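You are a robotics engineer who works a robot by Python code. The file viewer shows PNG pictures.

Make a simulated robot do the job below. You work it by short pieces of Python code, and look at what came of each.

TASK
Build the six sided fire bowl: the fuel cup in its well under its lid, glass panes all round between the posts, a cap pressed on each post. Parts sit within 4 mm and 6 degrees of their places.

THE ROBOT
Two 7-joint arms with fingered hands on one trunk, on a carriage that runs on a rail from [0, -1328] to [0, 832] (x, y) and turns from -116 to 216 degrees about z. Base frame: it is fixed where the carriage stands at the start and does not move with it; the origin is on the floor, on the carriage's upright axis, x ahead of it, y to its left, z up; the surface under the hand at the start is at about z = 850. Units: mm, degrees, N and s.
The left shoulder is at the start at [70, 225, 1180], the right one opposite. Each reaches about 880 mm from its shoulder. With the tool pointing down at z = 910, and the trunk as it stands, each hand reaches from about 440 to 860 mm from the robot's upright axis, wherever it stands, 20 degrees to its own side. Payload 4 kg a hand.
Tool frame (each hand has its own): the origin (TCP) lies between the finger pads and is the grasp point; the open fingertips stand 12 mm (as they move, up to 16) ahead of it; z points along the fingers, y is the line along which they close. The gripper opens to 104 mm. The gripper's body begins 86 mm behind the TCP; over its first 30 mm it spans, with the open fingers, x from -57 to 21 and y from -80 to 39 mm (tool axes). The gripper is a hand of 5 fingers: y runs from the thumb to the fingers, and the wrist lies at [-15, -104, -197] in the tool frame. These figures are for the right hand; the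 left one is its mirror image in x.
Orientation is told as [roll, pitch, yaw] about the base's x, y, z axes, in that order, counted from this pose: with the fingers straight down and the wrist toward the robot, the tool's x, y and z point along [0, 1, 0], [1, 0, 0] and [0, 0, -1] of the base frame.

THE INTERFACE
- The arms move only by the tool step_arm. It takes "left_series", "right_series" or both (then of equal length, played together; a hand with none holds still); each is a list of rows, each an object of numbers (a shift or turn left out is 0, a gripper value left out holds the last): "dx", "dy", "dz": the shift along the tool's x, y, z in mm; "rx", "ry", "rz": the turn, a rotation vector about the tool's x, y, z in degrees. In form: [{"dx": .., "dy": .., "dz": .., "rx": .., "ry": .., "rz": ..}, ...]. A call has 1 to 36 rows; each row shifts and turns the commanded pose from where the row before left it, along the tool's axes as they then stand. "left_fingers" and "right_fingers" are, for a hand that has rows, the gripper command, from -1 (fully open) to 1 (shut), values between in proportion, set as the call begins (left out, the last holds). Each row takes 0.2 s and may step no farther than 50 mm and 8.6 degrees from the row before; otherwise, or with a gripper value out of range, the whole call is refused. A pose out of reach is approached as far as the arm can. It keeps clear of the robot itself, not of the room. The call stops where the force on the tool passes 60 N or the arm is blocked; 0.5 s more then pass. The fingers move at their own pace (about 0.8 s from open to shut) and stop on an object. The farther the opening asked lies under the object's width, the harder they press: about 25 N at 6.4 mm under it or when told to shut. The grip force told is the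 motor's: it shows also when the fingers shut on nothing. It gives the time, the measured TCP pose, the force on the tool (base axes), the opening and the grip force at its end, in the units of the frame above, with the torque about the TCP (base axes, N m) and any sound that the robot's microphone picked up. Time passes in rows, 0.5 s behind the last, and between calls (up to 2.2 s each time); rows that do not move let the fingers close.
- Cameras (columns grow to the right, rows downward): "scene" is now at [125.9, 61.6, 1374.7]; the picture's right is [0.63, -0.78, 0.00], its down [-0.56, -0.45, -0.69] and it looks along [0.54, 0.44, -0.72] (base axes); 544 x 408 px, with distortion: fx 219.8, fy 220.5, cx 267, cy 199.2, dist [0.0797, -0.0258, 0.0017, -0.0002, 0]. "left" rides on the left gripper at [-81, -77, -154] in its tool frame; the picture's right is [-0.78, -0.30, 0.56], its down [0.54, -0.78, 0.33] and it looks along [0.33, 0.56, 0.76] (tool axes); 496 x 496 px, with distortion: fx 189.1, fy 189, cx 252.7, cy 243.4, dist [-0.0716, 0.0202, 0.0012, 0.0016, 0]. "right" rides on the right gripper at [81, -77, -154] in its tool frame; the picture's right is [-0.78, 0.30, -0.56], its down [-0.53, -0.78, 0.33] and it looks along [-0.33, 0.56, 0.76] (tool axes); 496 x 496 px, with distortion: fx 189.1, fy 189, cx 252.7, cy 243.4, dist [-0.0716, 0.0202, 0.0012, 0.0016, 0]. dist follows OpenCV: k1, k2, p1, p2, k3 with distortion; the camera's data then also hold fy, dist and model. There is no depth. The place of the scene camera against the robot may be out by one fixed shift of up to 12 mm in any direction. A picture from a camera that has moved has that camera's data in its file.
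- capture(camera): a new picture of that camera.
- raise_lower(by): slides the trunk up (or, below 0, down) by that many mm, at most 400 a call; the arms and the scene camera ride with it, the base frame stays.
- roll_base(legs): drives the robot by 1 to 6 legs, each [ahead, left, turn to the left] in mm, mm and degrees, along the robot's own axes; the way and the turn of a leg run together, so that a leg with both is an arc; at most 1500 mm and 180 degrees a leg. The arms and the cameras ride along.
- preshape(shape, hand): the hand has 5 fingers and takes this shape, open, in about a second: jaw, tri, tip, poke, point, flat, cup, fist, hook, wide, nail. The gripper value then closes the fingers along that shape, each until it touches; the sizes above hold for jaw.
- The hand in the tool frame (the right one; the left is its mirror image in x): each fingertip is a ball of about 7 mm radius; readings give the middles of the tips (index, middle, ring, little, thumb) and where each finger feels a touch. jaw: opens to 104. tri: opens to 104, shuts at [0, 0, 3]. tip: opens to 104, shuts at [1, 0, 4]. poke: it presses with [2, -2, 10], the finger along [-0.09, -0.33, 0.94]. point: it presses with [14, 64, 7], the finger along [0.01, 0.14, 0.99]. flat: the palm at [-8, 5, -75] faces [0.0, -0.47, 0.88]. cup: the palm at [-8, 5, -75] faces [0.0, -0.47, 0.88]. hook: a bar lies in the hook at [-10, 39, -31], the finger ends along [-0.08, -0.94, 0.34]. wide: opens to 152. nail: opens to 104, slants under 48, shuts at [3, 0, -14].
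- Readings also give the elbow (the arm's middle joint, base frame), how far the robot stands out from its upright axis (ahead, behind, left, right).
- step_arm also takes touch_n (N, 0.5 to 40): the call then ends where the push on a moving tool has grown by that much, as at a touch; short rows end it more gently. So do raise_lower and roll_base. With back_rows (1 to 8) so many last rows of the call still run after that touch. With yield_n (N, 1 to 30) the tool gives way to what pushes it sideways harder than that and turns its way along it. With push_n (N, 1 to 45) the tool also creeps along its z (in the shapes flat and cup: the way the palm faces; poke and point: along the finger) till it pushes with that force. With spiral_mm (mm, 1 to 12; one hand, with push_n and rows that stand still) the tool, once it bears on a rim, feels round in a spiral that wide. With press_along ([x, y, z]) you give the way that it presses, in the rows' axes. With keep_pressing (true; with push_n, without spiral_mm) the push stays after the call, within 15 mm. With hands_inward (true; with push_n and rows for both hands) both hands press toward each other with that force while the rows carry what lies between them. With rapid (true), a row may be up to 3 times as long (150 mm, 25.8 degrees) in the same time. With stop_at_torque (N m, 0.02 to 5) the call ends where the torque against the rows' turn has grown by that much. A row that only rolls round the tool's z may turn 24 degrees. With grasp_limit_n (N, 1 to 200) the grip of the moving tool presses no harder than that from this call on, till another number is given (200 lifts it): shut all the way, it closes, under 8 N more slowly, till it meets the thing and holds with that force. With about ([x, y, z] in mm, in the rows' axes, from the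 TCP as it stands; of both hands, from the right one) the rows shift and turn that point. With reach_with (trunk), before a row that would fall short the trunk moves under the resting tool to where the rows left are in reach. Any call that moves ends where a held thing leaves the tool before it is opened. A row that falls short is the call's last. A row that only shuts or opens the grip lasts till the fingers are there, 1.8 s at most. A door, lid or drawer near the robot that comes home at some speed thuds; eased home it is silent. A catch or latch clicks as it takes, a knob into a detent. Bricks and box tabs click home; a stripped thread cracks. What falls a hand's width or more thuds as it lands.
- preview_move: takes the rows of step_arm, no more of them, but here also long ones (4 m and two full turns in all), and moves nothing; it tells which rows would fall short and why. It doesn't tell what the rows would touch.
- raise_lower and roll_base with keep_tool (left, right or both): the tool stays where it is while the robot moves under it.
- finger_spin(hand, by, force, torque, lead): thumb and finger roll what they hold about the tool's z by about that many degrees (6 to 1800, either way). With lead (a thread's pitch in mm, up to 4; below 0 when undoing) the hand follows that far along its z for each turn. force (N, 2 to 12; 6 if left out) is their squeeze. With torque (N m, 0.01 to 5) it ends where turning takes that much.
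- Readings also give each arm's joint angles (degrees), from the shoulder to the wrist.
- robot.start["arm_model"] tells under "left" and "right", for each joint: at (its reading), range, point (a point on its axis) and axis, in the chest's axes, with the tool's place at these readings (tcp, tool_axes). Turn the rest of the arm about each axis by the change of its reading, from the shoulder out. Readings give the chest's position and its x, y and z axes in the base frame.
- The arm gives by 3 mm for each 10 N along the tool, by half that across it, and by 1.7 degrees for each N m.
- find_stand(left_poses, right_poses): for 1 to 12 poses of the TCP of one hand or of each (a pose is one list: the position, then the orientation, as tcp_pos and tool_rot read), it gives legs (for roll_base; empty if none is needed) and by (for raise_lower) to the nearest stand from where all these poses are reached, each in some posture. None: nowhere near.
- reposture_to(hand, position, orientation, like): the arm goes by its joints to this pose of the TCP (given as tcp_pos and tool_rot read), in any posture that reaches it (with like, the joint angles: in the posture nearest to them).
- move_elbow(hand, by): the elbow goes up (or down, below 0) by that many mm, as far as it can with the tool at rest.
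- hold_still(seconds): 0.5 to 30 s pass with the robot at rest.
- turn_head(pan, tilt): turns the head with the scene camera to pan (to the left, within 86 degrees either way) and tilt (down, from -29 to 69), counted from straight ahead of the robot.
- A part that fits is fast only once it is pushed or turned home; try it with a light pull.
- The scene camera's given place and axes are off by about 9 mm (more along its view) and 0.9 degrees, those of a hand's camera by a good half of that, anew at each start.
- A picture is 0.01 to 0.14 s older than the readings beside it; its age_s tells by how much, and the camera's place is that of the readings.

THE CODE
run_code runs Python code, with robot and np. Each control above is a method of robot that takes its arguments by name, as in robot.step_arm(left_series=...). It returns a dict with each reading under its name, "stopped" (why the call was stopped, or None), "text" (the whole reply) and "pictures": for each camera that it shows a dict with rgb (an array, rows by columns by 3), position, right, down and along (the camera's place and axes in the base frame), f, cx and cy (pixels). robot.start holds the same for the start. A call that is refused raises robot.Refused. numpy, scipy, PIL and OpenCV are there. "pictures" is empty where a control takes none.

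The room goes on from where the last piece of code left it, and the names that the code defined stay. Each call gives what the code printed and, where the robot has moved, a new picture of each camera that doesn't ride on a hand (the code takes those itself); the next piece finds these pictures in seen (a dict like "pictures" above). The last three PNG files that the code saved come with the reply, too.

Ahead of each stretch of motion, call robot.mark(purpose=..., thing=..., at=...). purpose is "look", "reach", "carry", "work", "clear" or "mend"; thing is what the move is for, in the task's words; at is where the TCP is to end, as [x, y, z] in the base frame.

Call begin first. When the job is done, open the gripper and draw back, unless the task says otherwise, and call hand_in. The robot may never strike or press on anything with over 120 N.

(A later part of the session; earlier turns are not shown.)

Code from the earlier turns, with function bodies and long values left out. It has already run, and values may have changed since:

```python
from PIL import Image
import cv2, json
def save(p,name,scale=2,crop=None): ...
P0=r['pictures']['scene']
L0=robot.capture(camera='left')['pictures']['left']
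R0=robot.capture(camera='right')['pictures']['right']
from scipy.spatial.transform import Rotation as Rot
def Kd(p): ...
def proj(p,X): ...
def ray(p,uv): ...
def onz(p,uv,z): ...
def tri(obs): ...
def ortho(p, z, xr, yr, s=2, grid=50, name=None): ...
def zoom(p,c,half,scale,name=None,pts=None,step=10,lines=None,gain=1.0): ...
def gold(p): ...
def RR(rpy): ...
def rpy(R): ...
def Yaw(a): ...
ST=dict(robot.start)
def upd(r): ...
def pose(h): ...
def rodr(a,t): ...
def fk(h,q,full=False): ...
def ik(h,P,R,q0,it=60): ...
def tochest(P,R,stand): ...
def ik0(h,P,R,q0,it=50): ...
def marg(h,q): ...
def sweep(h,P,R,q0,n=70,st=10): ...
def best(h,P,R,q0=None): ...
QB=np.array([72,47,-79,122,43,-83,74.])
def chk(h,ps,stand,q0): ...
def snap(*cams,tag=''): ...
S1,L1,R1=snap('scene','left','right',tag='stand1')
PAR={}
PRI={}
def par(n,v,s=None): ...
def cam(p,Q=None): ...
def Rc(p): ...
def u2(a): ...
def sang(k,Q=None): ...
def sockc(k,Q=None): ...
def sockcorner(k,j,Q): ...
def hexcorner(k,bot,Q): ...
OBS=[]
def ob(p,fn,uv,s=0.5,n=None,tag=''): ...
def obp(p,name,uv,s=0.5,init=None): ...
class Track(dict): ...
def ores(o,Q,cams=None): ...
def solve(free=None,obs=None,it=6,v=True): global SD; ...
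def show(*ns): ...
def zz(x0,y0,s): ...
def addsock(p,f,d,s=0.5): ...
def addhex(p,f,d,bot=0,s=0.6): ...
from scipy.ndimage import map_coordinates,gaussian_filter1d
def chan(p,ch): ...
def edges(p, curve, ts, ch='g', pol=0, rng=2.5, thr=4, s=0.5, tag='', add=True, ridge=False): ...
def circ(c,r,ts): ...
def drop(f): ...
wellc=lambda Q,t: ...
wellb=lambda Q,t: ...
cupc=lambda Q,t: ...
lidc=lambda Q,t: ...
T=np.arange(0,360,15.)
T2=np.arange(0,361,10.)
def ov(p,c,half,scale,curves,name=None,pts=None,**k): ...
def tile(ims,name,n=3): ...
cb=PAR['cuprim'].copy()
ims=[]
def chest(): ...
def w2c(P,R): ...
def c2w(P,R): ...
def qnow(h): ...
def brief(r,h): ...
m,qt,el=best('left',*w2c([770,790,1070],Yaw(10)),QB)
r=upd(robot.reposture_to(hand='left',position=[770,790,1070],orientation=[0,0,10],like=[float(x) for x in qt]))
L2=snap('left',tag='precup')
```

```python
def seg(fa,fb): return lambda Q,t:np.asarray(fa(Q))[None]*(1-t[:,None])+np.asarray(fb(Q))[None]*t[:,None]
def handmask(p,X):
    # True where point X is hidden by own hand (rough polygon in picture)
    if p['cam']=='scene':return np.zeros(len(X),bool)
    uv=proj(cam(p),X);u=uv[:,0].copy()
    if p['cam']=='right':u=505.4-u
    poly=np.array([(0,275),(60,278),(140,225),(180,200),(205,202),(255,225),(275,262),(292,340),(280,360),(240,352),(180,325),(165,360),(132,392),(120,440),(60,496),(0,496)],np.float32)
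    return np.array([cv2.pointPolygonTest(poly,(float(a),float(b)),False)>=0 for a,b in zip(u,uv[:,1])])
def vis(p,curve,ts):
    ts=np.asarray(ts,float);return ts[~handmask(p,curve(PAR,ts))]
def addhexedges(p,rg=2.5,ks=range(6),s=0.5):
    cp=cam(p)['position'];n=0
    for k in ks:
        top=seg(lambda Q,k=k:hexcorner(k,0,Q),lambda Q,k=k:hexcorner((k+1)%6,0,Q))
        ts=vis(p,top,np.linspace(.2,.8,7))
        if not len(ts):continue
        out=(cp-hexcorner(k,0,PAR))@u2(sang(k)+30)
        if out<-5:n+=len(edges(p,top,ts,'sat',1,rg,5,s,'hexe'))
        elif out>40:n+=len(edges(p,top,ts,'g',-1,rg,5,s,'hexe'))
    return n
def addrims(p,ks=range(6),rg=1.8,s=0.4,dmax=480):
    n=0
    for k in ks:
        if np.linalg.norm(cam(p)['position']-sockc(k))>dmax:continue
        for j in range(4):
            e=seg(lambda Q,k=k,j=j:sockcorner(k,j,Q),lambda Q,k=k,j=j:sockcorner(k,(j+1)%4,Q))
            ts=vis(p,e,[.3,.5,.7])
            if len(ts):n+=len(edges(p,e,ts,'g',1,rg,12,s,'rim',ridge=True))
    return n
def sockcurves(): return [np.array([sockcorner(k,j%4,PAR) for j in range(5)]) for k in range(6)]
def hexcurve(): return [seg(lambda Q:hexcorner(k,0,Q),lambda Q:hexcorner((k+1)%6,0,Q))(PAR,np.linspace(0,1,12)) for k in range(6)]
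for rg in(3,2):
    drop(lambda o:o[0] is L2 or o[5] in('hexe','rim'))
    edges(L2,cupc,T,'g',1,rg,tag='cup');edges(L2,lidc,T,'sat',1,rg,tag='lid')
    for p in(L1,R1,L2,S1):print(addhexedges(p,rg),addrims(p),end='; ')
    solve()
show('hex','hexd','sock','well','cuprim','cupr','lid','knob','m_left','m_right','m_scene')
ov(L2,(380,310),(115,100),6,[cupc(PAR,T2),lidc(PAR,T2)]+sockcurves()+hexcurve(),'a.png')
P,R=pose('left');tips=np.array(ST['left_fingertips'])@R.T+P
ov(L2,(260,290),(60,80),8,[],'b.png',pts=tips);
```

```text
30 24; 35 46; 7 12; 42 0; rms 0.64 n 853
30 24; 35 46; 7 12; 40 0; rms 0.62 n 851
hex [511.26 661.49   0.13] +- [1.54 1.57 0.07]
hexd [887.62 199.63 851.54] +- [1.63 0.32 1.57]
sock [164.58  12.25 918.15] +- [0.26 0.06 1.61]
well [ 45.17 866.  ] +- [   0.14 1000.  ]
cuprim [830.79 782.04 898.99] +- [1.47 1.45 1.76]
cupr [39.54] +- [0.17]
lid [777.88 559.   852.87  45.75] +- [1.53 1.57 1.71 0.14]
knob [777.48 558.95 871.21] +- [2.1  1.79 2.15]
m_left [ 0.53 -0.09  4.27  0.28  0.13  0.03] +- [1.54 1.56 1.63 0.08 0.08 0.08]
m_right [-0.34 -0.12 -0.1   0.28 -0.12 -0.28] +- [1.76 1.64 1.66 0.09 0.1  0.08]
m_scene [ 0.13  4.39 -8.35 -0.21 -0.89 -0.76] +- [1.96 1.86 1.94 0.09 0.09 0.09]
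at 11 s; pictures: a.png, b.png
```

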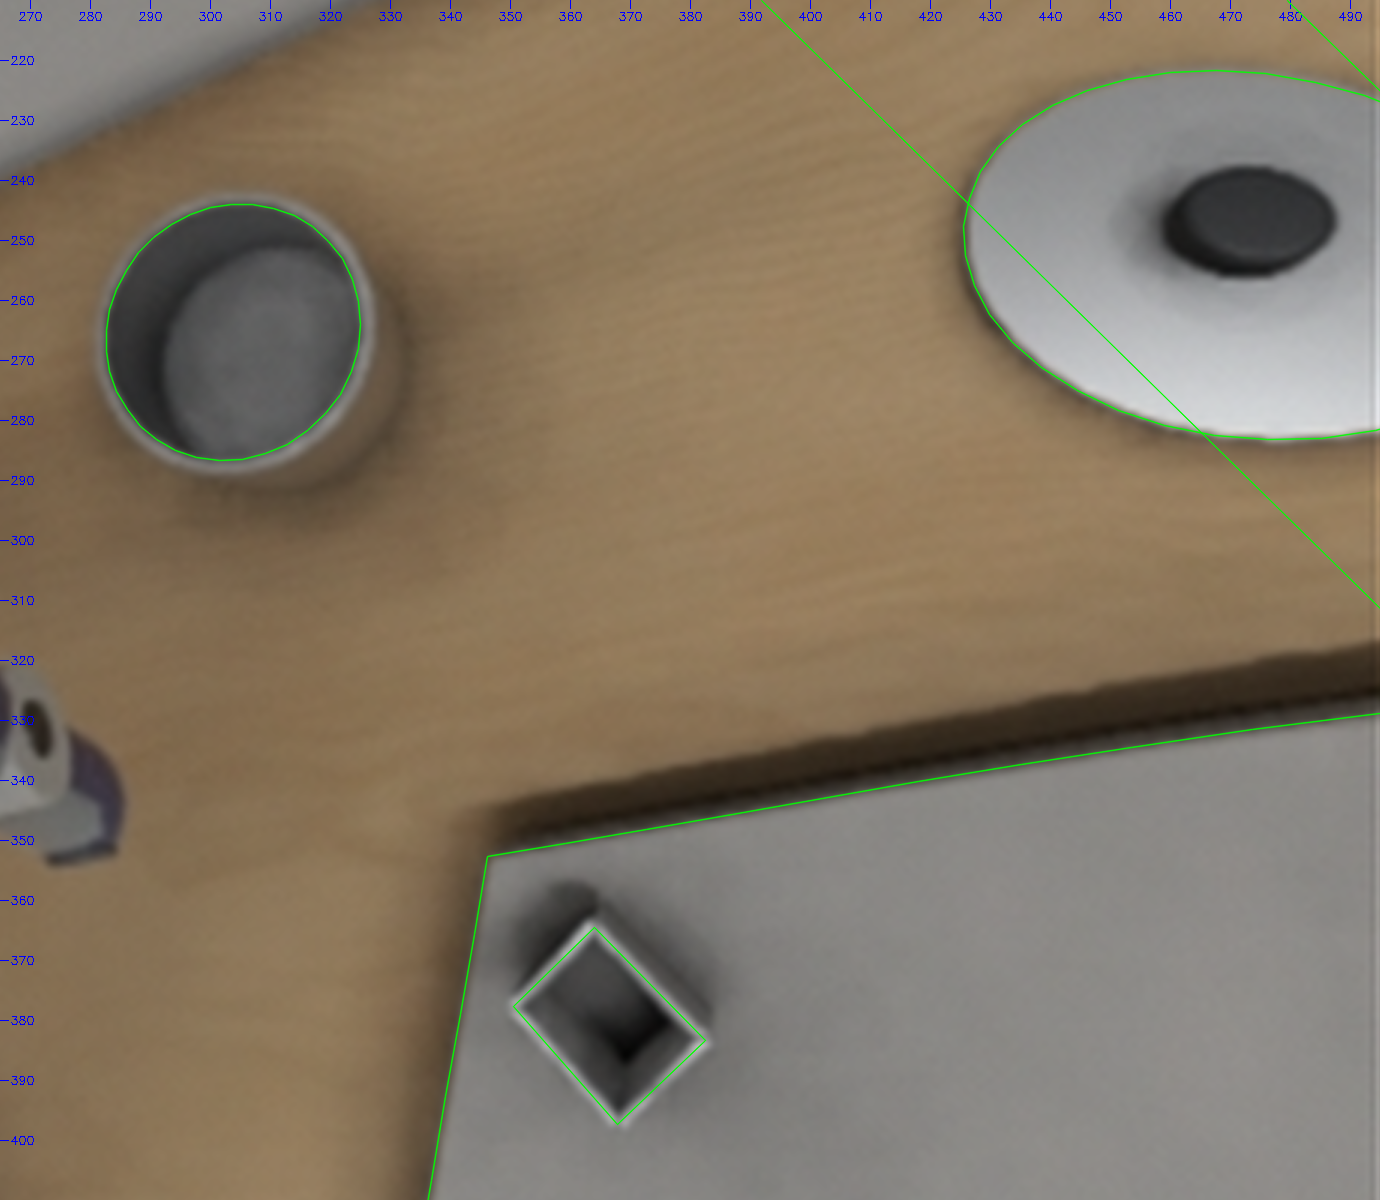

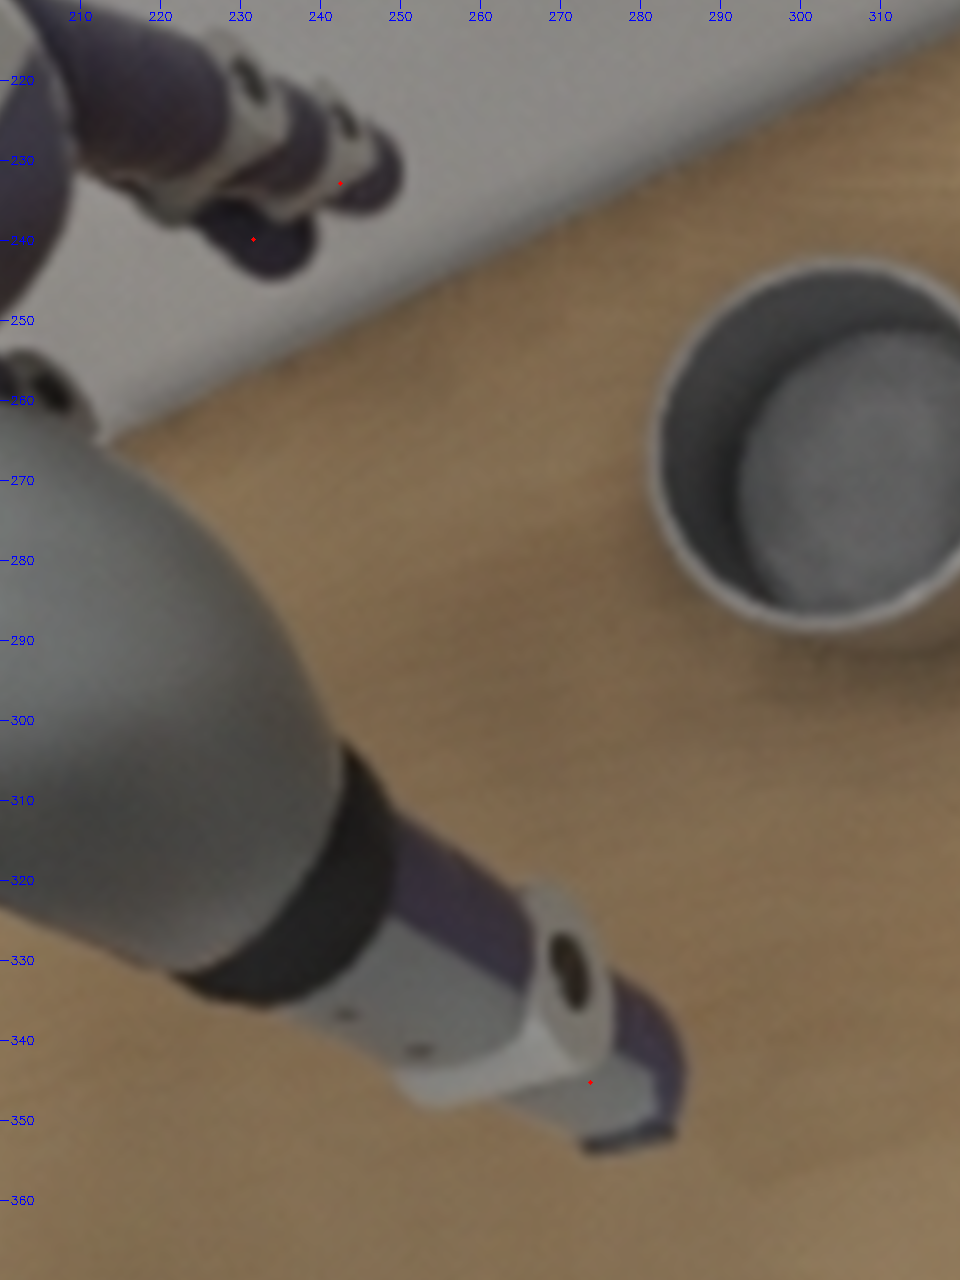

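```python
def curvepts(wps,blend=40):
    # wps: list of (P,R); returns dense list with rounded corners
    Ps=[np.array(w[0],float) for w in wps];R0_=wps[0][1]
    rv=[Rot.from_matrix(w[1]@R0_.T).as_rotvec() for w in wps]
    X=[np.r_[p,r] for p,r in zip(Ps,rv)];out=[X[0]]
    bl=blend if np.ndim(blend) else [blend]*len(X)
    for i in range(1,len(X)-1):
        la=np.linalg.norm(Ps[i]-Ps[i-1])+1e-9;lb=np.linalg.norm(Ps[i+1]-Ps[i])+1e-9
        a=X[i]+(X[i-1]-X[i])*min(bl[i-1]/la,.5 if i>1 else .9);b=X[i]+(X[i+1]-X[i])*min(bl[i-1]/lb,.5 if i<len(X)-2 else .9)
        s=out[-1]
        out+=[s+(a-s)*t for t in np.linspace(0,1,40)[1:]]
        out+=[(1-t)**2*a+2*t*(1-t)*X[i]+t*t*b for t in np.linspace(0,1,30)[1:]]
    s=out[-1];out+=[s+(X[-1]-s)*t for t in np.linspace(0,1,40)[1:]]
    return np.array(out),R0_
def plan(h,wps,v=44,w=7.8,blend=40,v0=14,v1=8,acc=14,n=None,start=None):
    wps=[start or pose(h)]+[(np.array(p,float),(Yaw(r) if np.isscalar(r) else r)) for p,r in wps]
    D,R0_=curvepts(wps,blend);d=np.diff(D,axis=0)
    ds=np.maximum(np.linalg.norm(d[:,:3],axis=1),np.degrees(np.linalg.norm(d[:,3:],axis=1))*v/w)+1e-9
    S=np.r_[0,np.cumsum(ds)];L=S[-1]
    def prof(k): i=np.arange(k);return np.minimum(v,np.minimum(v0+acc*i,v1+acc*i[::-1]))
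    k=1
    while prof(k).sum()<L:k+=1
    if n:k=max(k,n)
    ss=np.cumsum(prof(k))/prof(k).sum()*L
    X=np.stack([np.interp(ss,S,D[:,j]) for j in range(6)],1)
    P,R=wps[0];rows=[]
    for x in X:
        Rn=Rot.from_rotvec(x[3:]).as_matrix()@R0_;dp=R.T@(x[:3]-P);dr=np.degrees(Rot.from_matrix(R.T@Rn).as_rotvec())
        rows.append(dict(zip(('dx','dy','dz','rx','ry','rz'),[round(float(a),3) for a in(*dp,*dr)])));P,R=x[:3],Rn
    return rows
def gv(wd,full=104): return float(np.clip(1-2*wd/full,-1,1))
def prev(**kw):
    r=robot.preview_move(**kw);return r['text']
def go(h,wps,f=None,check=True,quiet=False,pk={},**kw):
    rows=plan(h,wps,**pk);a={h+'_series':rows}
    if check:
        t=prev(**a)
        if 'short' in t.lower() and 'no row' not in t.lower() and 'none' not in t.lower(): print('PREVIEW',t);raise RuntimeError('short')
    if f is not None:a[h+'_fingers']=f
    r=upd(robot.step_arm(**a,**kw))
    if not quiet:brief(r,h)
    return r
def grip(h,f,n=1,**kw):
    r=upd(robot.step_arm(**{h+'_series':[{}]*n if n>1 else [dict(dz=0)],h+'_fingers':f},**kw));brief(r,h);return r
cup=PAR['cuprim']
lw=[([cup[0],cup[1],975],10),([cup[0],cup[1],918],10)]
rw=[([470,345,1140],0)]
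a=plan('left',lw);b=plan('right',rw);n=max(len(a),len(b));a=plan('left',lw,n=n);b=plan('right',rw,n=n)
print(n,prev(left_series=a,right_series=b))
```

```text
7 every row is in reach
left fingertips at the last pose, as now bent (base frame): [[888.0, 784.0, 915.0], [886.0, 801.0, 913.0], [818.0, 805.0, 973.0], [816.0, 816.0, 979.0], [771.0, 771.0, 916.0]]
right fingertips at the last pose, as now bent (base frame): [[527.0, 353.0, 1135.0], [528.0, 336.0, 1134.0], [528.0, 319.0, 1138.0], [526.0, 304.0, 1157.0], [410.0, 347.0, 1136.0]]
at 11 s; pictures: scene
```

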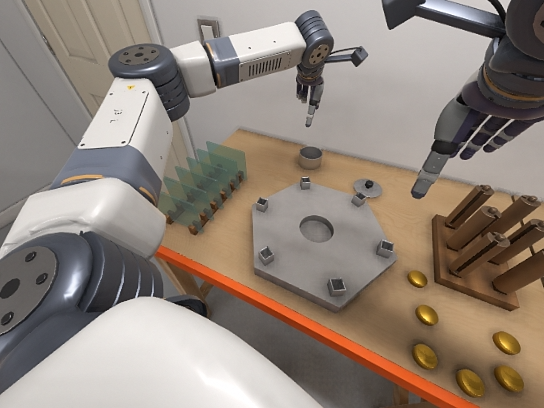

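```python
def go(h,wps,f=None,check=True,quiet=False,pk={},**kw):
    rows=plan(h,wps,**pk);a={h+'_series':rows}
    if check:
        t=prev(**a)
        if 'every row is in reach' not in t: print('PREVIEW',t);raise RuntimeError('short')
    if f is not None:a[h+'_fingers']=f
    r=upd(robot.step_arm(**a,**kw))
    if not quiet:brief(r,h)
    return r
r=upd(robot.step_arm(left_series=a,right_series=b));brief(r,'left');brief(r,'right')
L3,R3=snap('left','right',tag='overcup')
for rg in(3,2):
    drop(lambda o:o[0] is L3)
    edges(L3,cupc,vis(L3,cupc,T),'g',1,rg,tag='cup');edges(L3,lidc,T,'sat',1,rg,tag='lid');addhexedges(L3,rg);addrims(L3)
    solve()
show('cuprim','lid','m_left')
ov(L3,(248,248),248,2.5,[cupc(PAR,T2),lidc(PAR,T2)]+sockcurves(),'a.png',step=0);save(R3,'r.png',2.5)
```

```text
t 12.8 stop: None | left [831.1, 782.6, 917.7] [0.0, 0.3, 10.0] F [0.1, 0.3, 0.3] T [0.0, -0.01, -0.01] w 102.0 g 0.1
    left_fingertips: [[-7.5, 57.4, 3.4], [9.1, 58.9, 3.9], [25.1, -7.8, -55.3], [35.8, -8.3, -60.6], [0.2, -60.3, 2.5]]
    left_joint angles: [86.9, 38.4, -96.8, 54.1, 65.0, -55.2, 51.0]
    left joints allow a turn about the tool's z of: [60.0, -50.0]
    right joints allow a turn about the tool's z of: [330.0, -30.0]
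t 12.8 stop: None | right [470.4, 345.0, 1137.7] [0.1, 0.0, 0.0] F [-0.4, 0.4, -0.8] T [-0.03, -0.02, -0.01] w 103.7 g 0.1
    right_fingertips: [[6.1, 58.1, 2.9], [-10.2, 59.2, 3.9], [-28.2, 58.1, -0.6], [-43.1, 56.8, -19.5], [-0.2, -58.7, 2.4]]
    right_joint angles: [105.5, 46.5, -79.8, 115.2, -101.4, 83.4, -124.5]
    left joints allow a turn about the tool's z of: [60.0, -50.0]
    right joints allow a turn about the tool's z of: [330.0, -30.0]
rms 0.62 n 851
rms 0.62 n 852
cuprim [830.79 782.04 898.98] +- [1.41 1.45 1.76]
lid [777.88 559.   852.87  45.75] +- [1.51 1.57 1.71 0.14]
m_left [ 0.53 -0.09  4.27  0.28  0.13  0.03] +- [1.5  1.56 1.61 0.08 0.08 0.08]
at 13 s; pictures: scene, a.png, r.png
```

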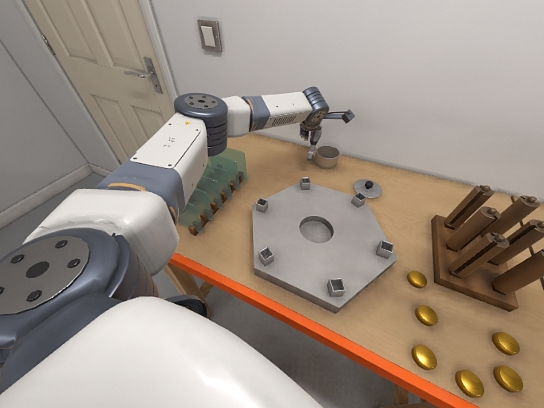

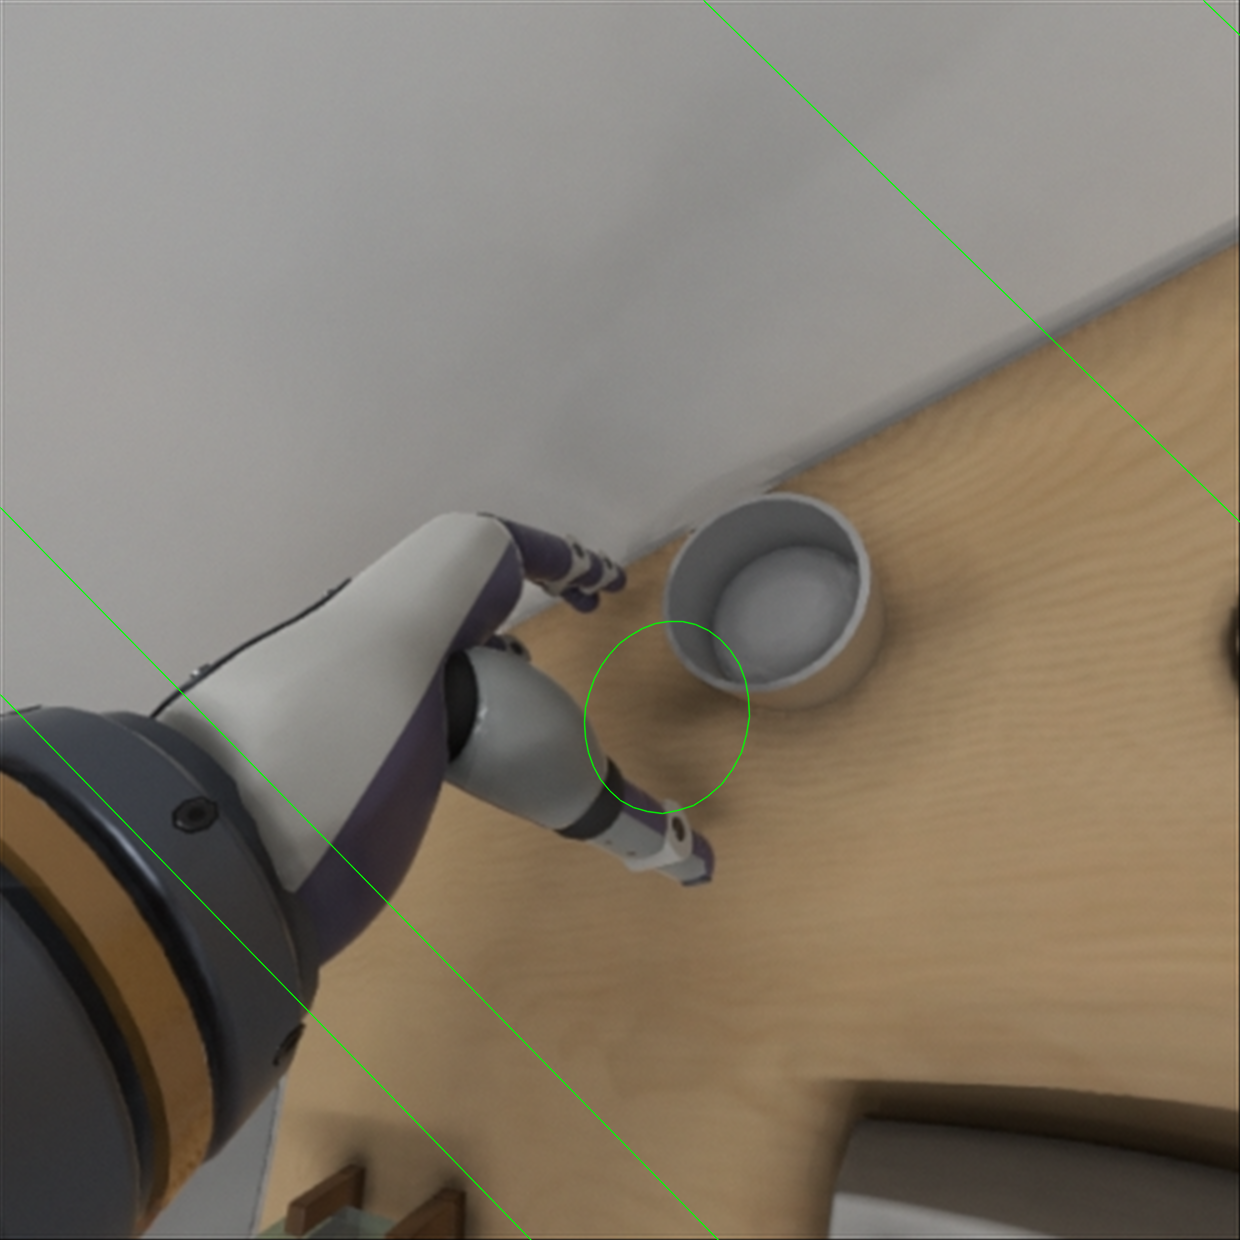

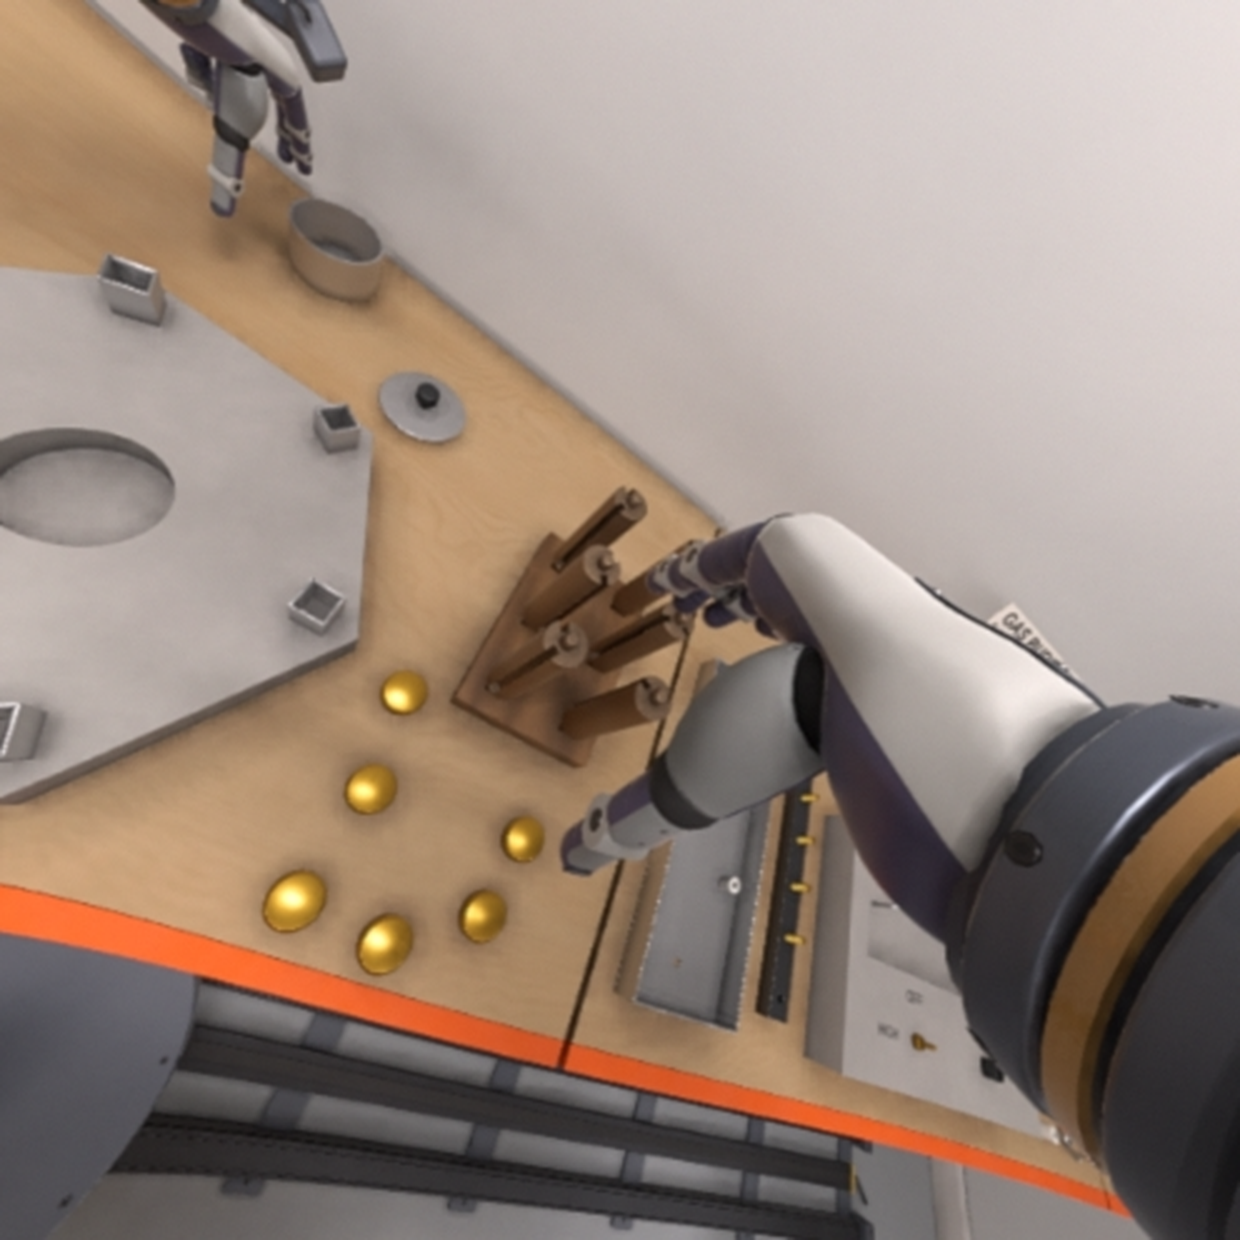

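```python
S3=snap('scene',tag='cupmoved')
drop(lambda o:o[0] is L3)
X=onz(cam(L3),(307,236.5),899);print(X,onz(cam(R3),(134.5,92),899))
par('cup2',X)
cupc2=lambda Q,t:circ(Q['cup2'],Q['cupr'][0],t)
def addcaps(p,ids=range(6)):
    g=gold(p);c=cam(p)
    for i in ids:
        uv=proj(c,PAR['cap%d'%i]);d=np.linalg.norm(g[:,:2]-uv,axis=1);j=d.argmin()
        if d[j]<4 and 20<uv[0]<p['rgb'].shape[1]-20 and not handmask(p,PAR['cap%d'%i][None])[0]: obp(p,'cap%d'%i,g[j,:2],.7)
for rg in(4,2):
    drop(lambda o:o[0] is L3 or o[0] is R3 or o[0] is S3)
    edges(L3,cupc2,T,'g',1,rg,tag='cup');edges(S3,cupc2,T,'g',1,rg,tag='cup')
    for p in(R3,S3):
        edges(p,lidc,T,'sat',1,rg,tag='lid');edges(p,wellc,T,'g',1,rg,tag='well');addhexedges(p,rg);addrims(p);addcaps(p)
    solve()
show('cup2','cuprim','lid','hex','m_left','m_right')
L3b=snap('left');print('still moving?',np.abs(L3b['rgb'].astype(float)-L3['rgb']).mean())
ov(L3,(320,220),(130,90),5,[cupc2(PAR,T2)],'a.png',gain=1.3)
ov(R3,(150,110),(110,90),6,[cupc2(PAR,T2),lidc(PAR,T2)],'b.png')
ov(S3,(340,160),(80,45),8,[cupc2(PAR,T2),lidc(PAR,T2)],'c.png');
```

```text
[861.76 723.35 899.  ] [866.79 728.36 899.  ]
rms 0.64 n 1075
rms 0.58 n 1086
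cup2 [864.97 727.77 900.21] +- [1.53 1.39 1.76]
cuprim [830.62 782.63 899.32] +- [1.35 1.33 1.73]
lid [777.68 559.66 853.25  45.71] +- [1.41 1.42 1.67 0.13]
hex [511.12 662.11   0.12] +- [1.42 1.42 0.07]
m_left [0.28 0.57 4.23 0.31 0.11 0.03] +- [1.45 1.48 1.56 0.08 0.07 0.08]
m_right [-0.42 -0.02 -0.18  0.25 -0.2  -0.29] +- [1.64 1.54 1.62 0.08 0.09 0.07]
still moving? 4.069628262660423
at 13 s; pictures: a.png, b.png, c.png
```

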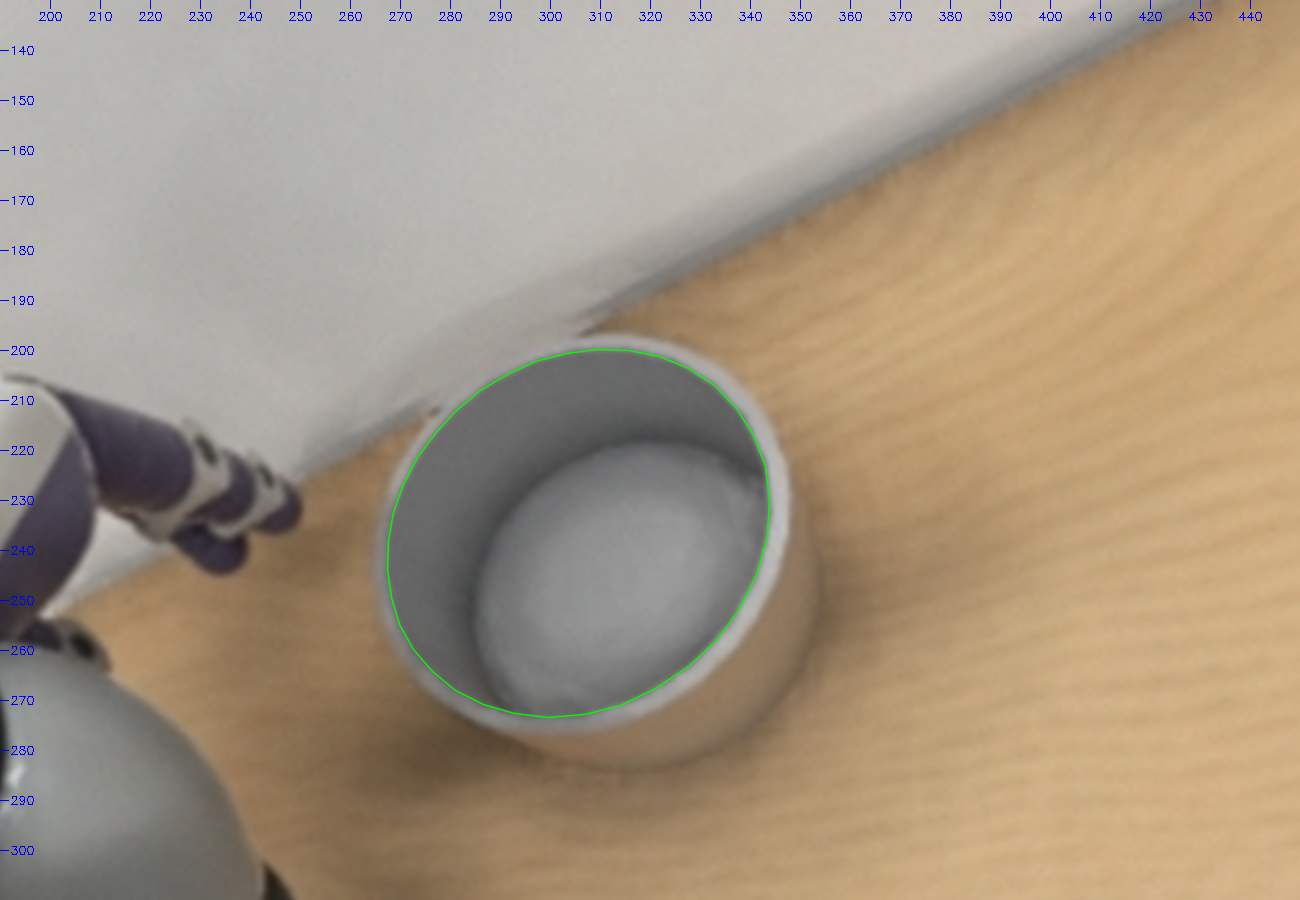

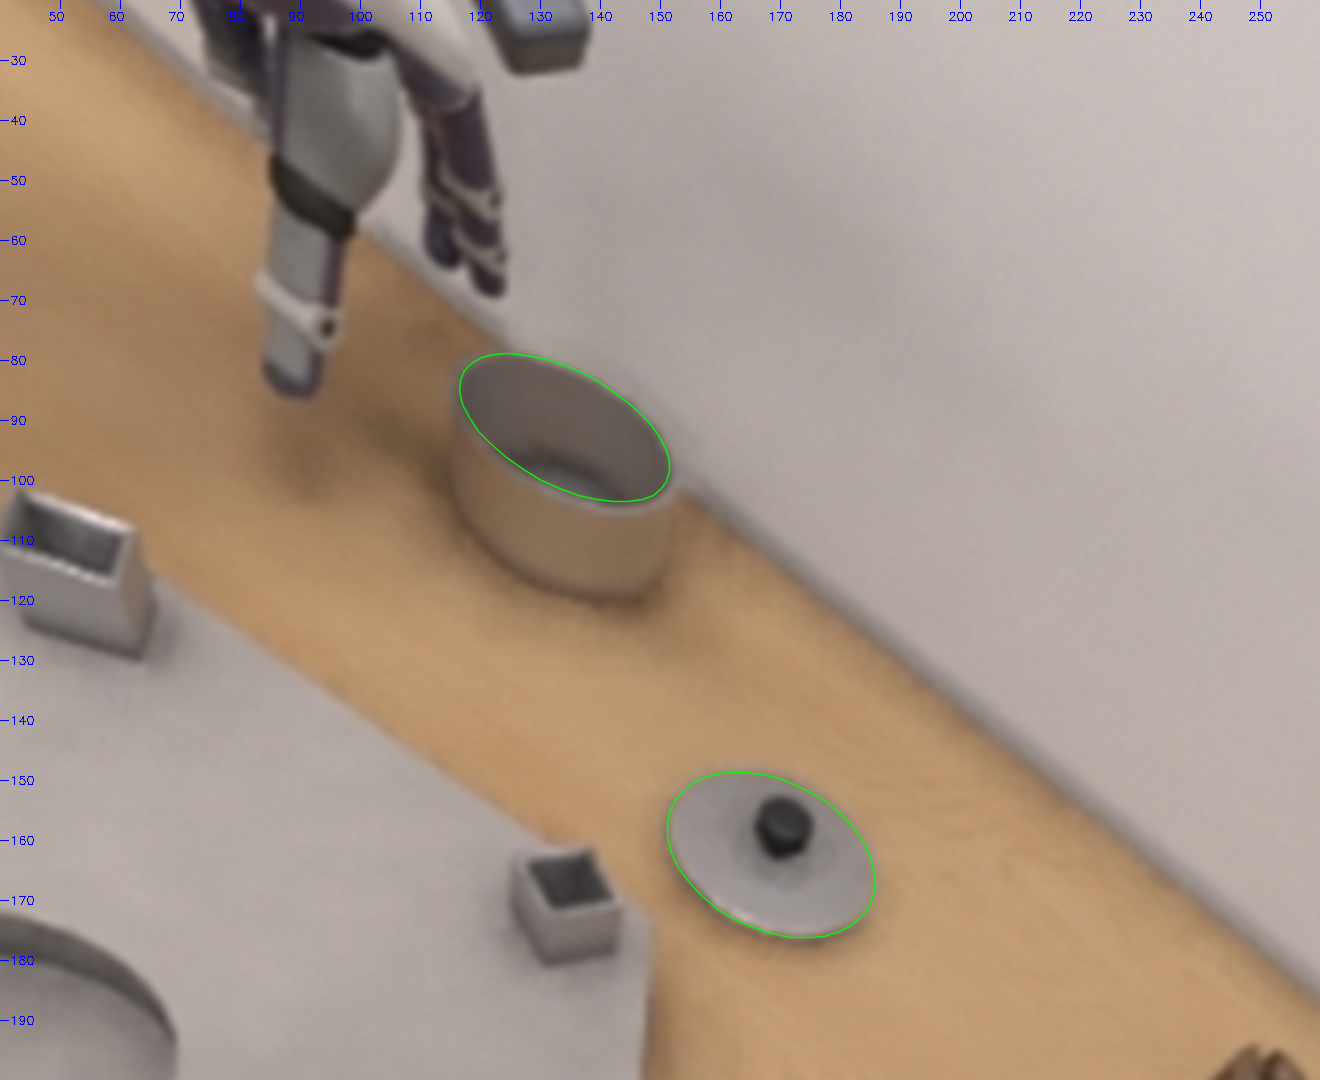

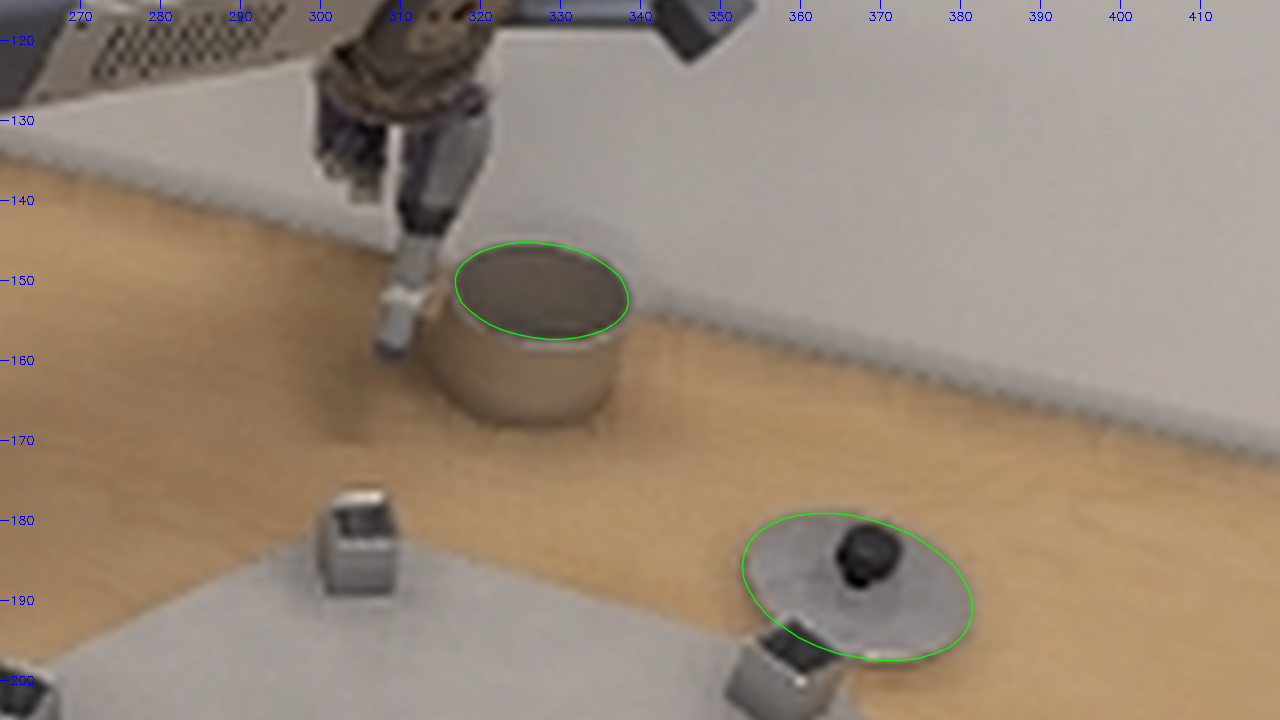

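```python
e=edges(L3b,cupc2,T,'g',1,3,add=False);e0=edges(L3,cupc2,T,'g',1,3,add=False);print(e.mean(0),e0.mean(0),len(e),len(e0))
print('switch',tri([(cam(S1),(209,36)),(cam(L1),(74.8,215.5)),(cam(L0),(48,239))]))
print('edge',onz(cam(L3),(340,176.5),851),onz(cam(L3),(400,149),851),onz(cam(L3),(230,241),851))
for y in(-60,-45,-30,-15,0,10,25,40):
    m,q,el=best('left',*w2c([865,728,890],Yaw(y)),qnow('left'));print(y,round(m),q)
print(prev(left_series=plan('left',[([848,755,935],-5),([865,728,925],-20),([865,728,890],-20)])))
```

```text
[303.64 235.57] [303.51 235.5 ] 24 24
switch (array([ 936.07, 1250.82, 1189.48]), [0.54, 0.25, 0.3])
edge [947.29 666.03 851.  ] [942.08 596.81 851.  ] [936.13 853.94 851.  ]
-60 -99 [ 72.58  43.08 -76.04  58.04 106.21 -57.51 -41.61]
-45 -99 [ 76.14  32.26 -77.37  36.95 100.22 -53.08 -35.19]
-30 -99 [ 81.08  16.79 -79.02   6.72 100.63 -49.86 -34.22]
-15 25 [ 81.16  24.75 -87.91  27.35  85.96 -45.16   2.93]
0 30 [ 65.9    8.5    3.47  32.14  -3.38 -61.48   6.03]
10 29 [ 66.36   7.45   1.15  31.38  -9.78 -62.71  19.54]
25 21 [ 70.52   4.09   5.96  23.38 -25.99 -63.42  37.84]
40 -99 [  82.17    4.8  -105.97    3.22   73.14  -61.31   63.89]
every row is in reach
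left fingertips at the last pose, as now bent (base frame): [[916.0, 700.0, 887.0], [923.0, 716.0, 886.0], [865.0, 754.0, 945.0], [869.0, 764.0, 951.0], [808.0, 748.0, 888.0]]
at 13 s; pictures: scene
```

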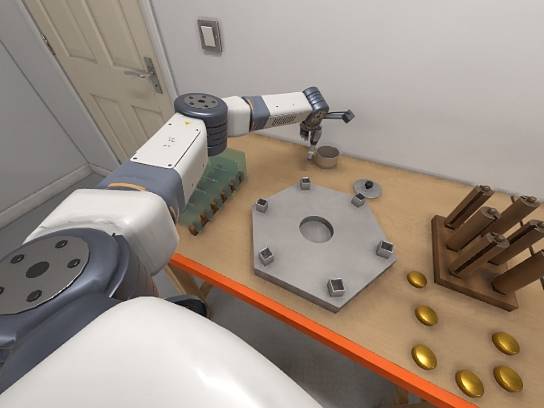

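```python
robot.mark(purpose='reach',thing='fuel cup',at=[864,728,890])
go('left',[([843,760,930],7),([862,727.8,922],5)],f=gv(100,104),pk=dict(v=25))
L4=snap('left',tag='overcup2')
for rg in(3,2):
    drop(lambda o:o[0] is L4);print(len(edges(L4,cupc2,vis(L4,cupc2,T),'g',1,rg,tag='cup')));solve()
show('cup2','m_left')
ov(L4,(270,270),110,5,[cupc2(PAR,T2)],'a.png');
```

```text
t 14.2 stop: None | left [860.7, 726.3, 922.0] [0.2, 0.0, 5.2] F [0.3, 0.8, -1.3] T [-0.02, 0.01, -0.03] w 96.2 g 0.0
    left_fingertips: [[-7.5, 52.4, 4.8], [8.4, 57.0, 4.0], [24.9, -7.0, -55.2], [36.4, -7.7, -62.3], [-0.5, -57.8, 2.1]]
    left_joint angles: [86.0, 26.1, -95.4, 37.2, 70.5, -52.2, 39.9]
    left joints allow a turn about the tool's z of: [30.0, -30.0]
9
rms 0.58 n 1095
9
rms 0.58 n 1095
cup2 [864.32 727.71 900.12] +- [1.47 1.37 1.74]
m_left [0.   0.83 4.23 0.3  0.13 0.06] +- [1.44 1.47 1.56 0.08 0.07 0.08]
at 14 s; pictures: scene, a.png
```

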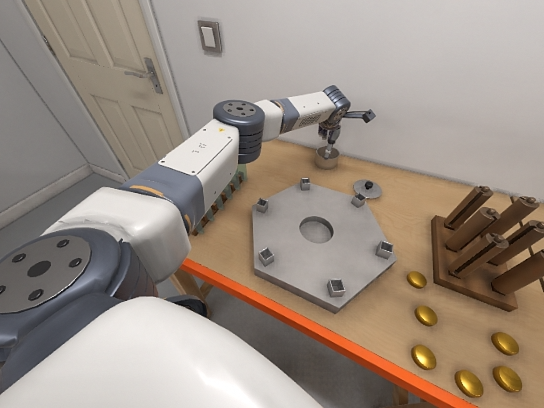

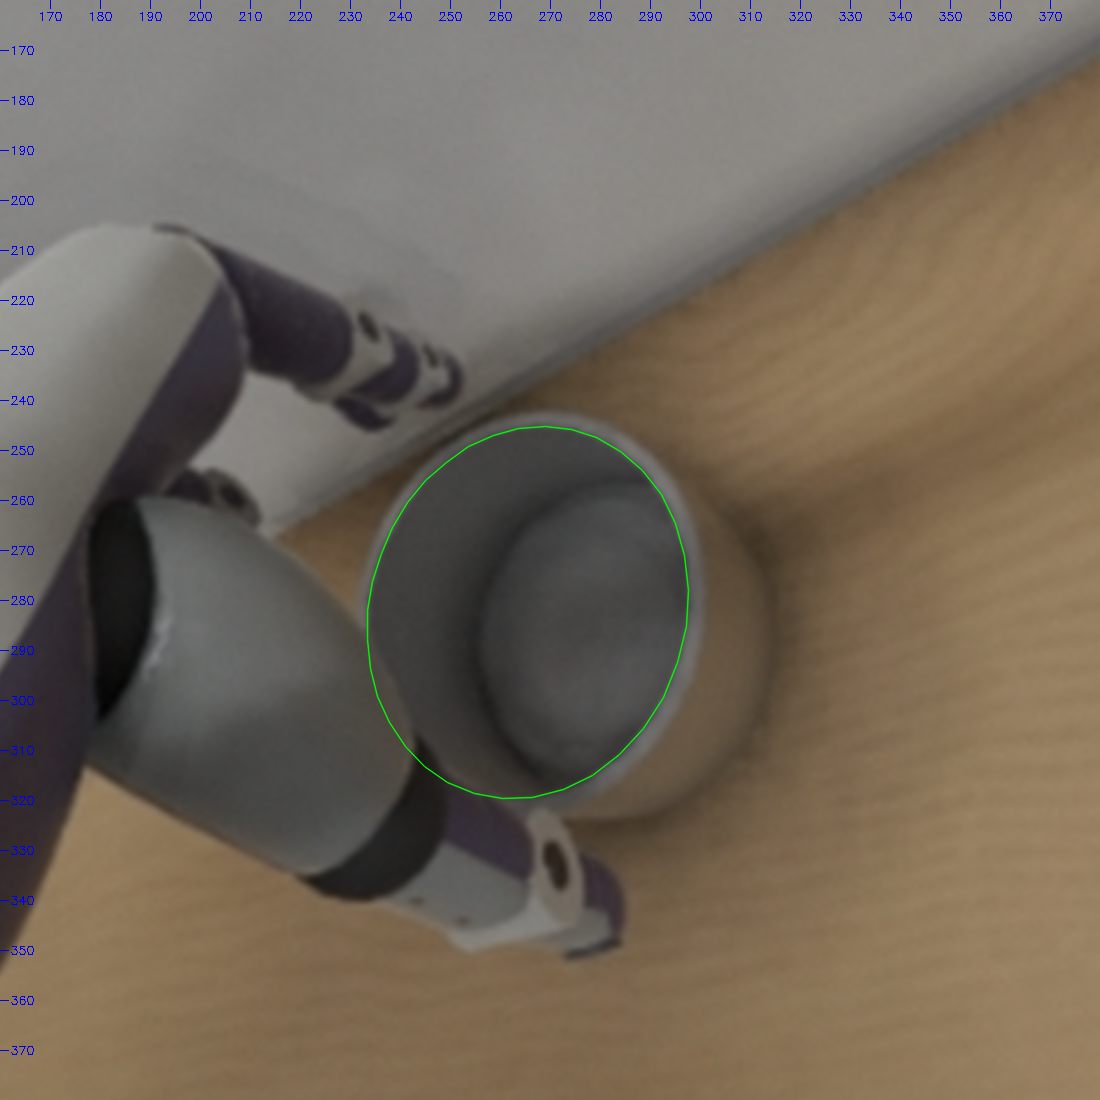

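```python
r=go('left',[([865.3,727.7,914],5),([865.3,727.7,890],5)],pk=dict(v=8,v0=5,v1=4,blend=4),touch_n=4)
if r['stopped'] is None:
    grip('left',1.0,grasp_limit_n=18)
L5=snap('left',tag='cupgrip');ov(L5,(270,270),110,5,[cupc2(PAR,T2)],'a.png');
```

```text
t 16.1 stop: None | left [866.1, 728.2, 890.3] [-0.3, -0.1, 5.2] F [-0.2, 0.1, -0.6] T [0.01, 0.0, -0.02] w 95.2 g 0.0
    left_fingertips: [[-9.4, 56.8, 2.4], [8.4, 57.0, 4.0], [24.9, -7.0, -55.2], [36.4, -7.7, -62.3], [-0.5, -57.8, 2.1]]
    left_joint angles: [82.6, 24.0, -94.1, 32.2, 70.6, -48.7, 37.9]
    left joints allow a turn about the tool's z of: [20.0, -20.0]
t 17.2 stop: None | left [866.1, 728.1, 890.5] [-0.3, -0.1, 5.2] F [-0.3, 0.0, 0.3] T [0.02, 0.0, 0.01] w 79.9 g 18.1
    left_mean force: [-0.02, -0.2, 0.22]
    left_fingertips: [[-8.9, 46.6, 4.1], [9.3, 46.1, 3.8], [25.0, -6.8, -56.8], [37.1, -8.6, -62.9], [0.2, -48.4, 2.9]]
    left_touch: [[-7.8, 42.0, 3.3], [6.7, 42.3, 4.7], -, -, [-1.0, -42.7, 2.8]]
    left_joint angles: [82.6, 24.0, -94.2, 32.1, 70.6, -48.6, 37.9]
    left joints allow a turn about the tool's z of: [20.0, -20.0]
at 17 s; pictures: scene, a.png
```

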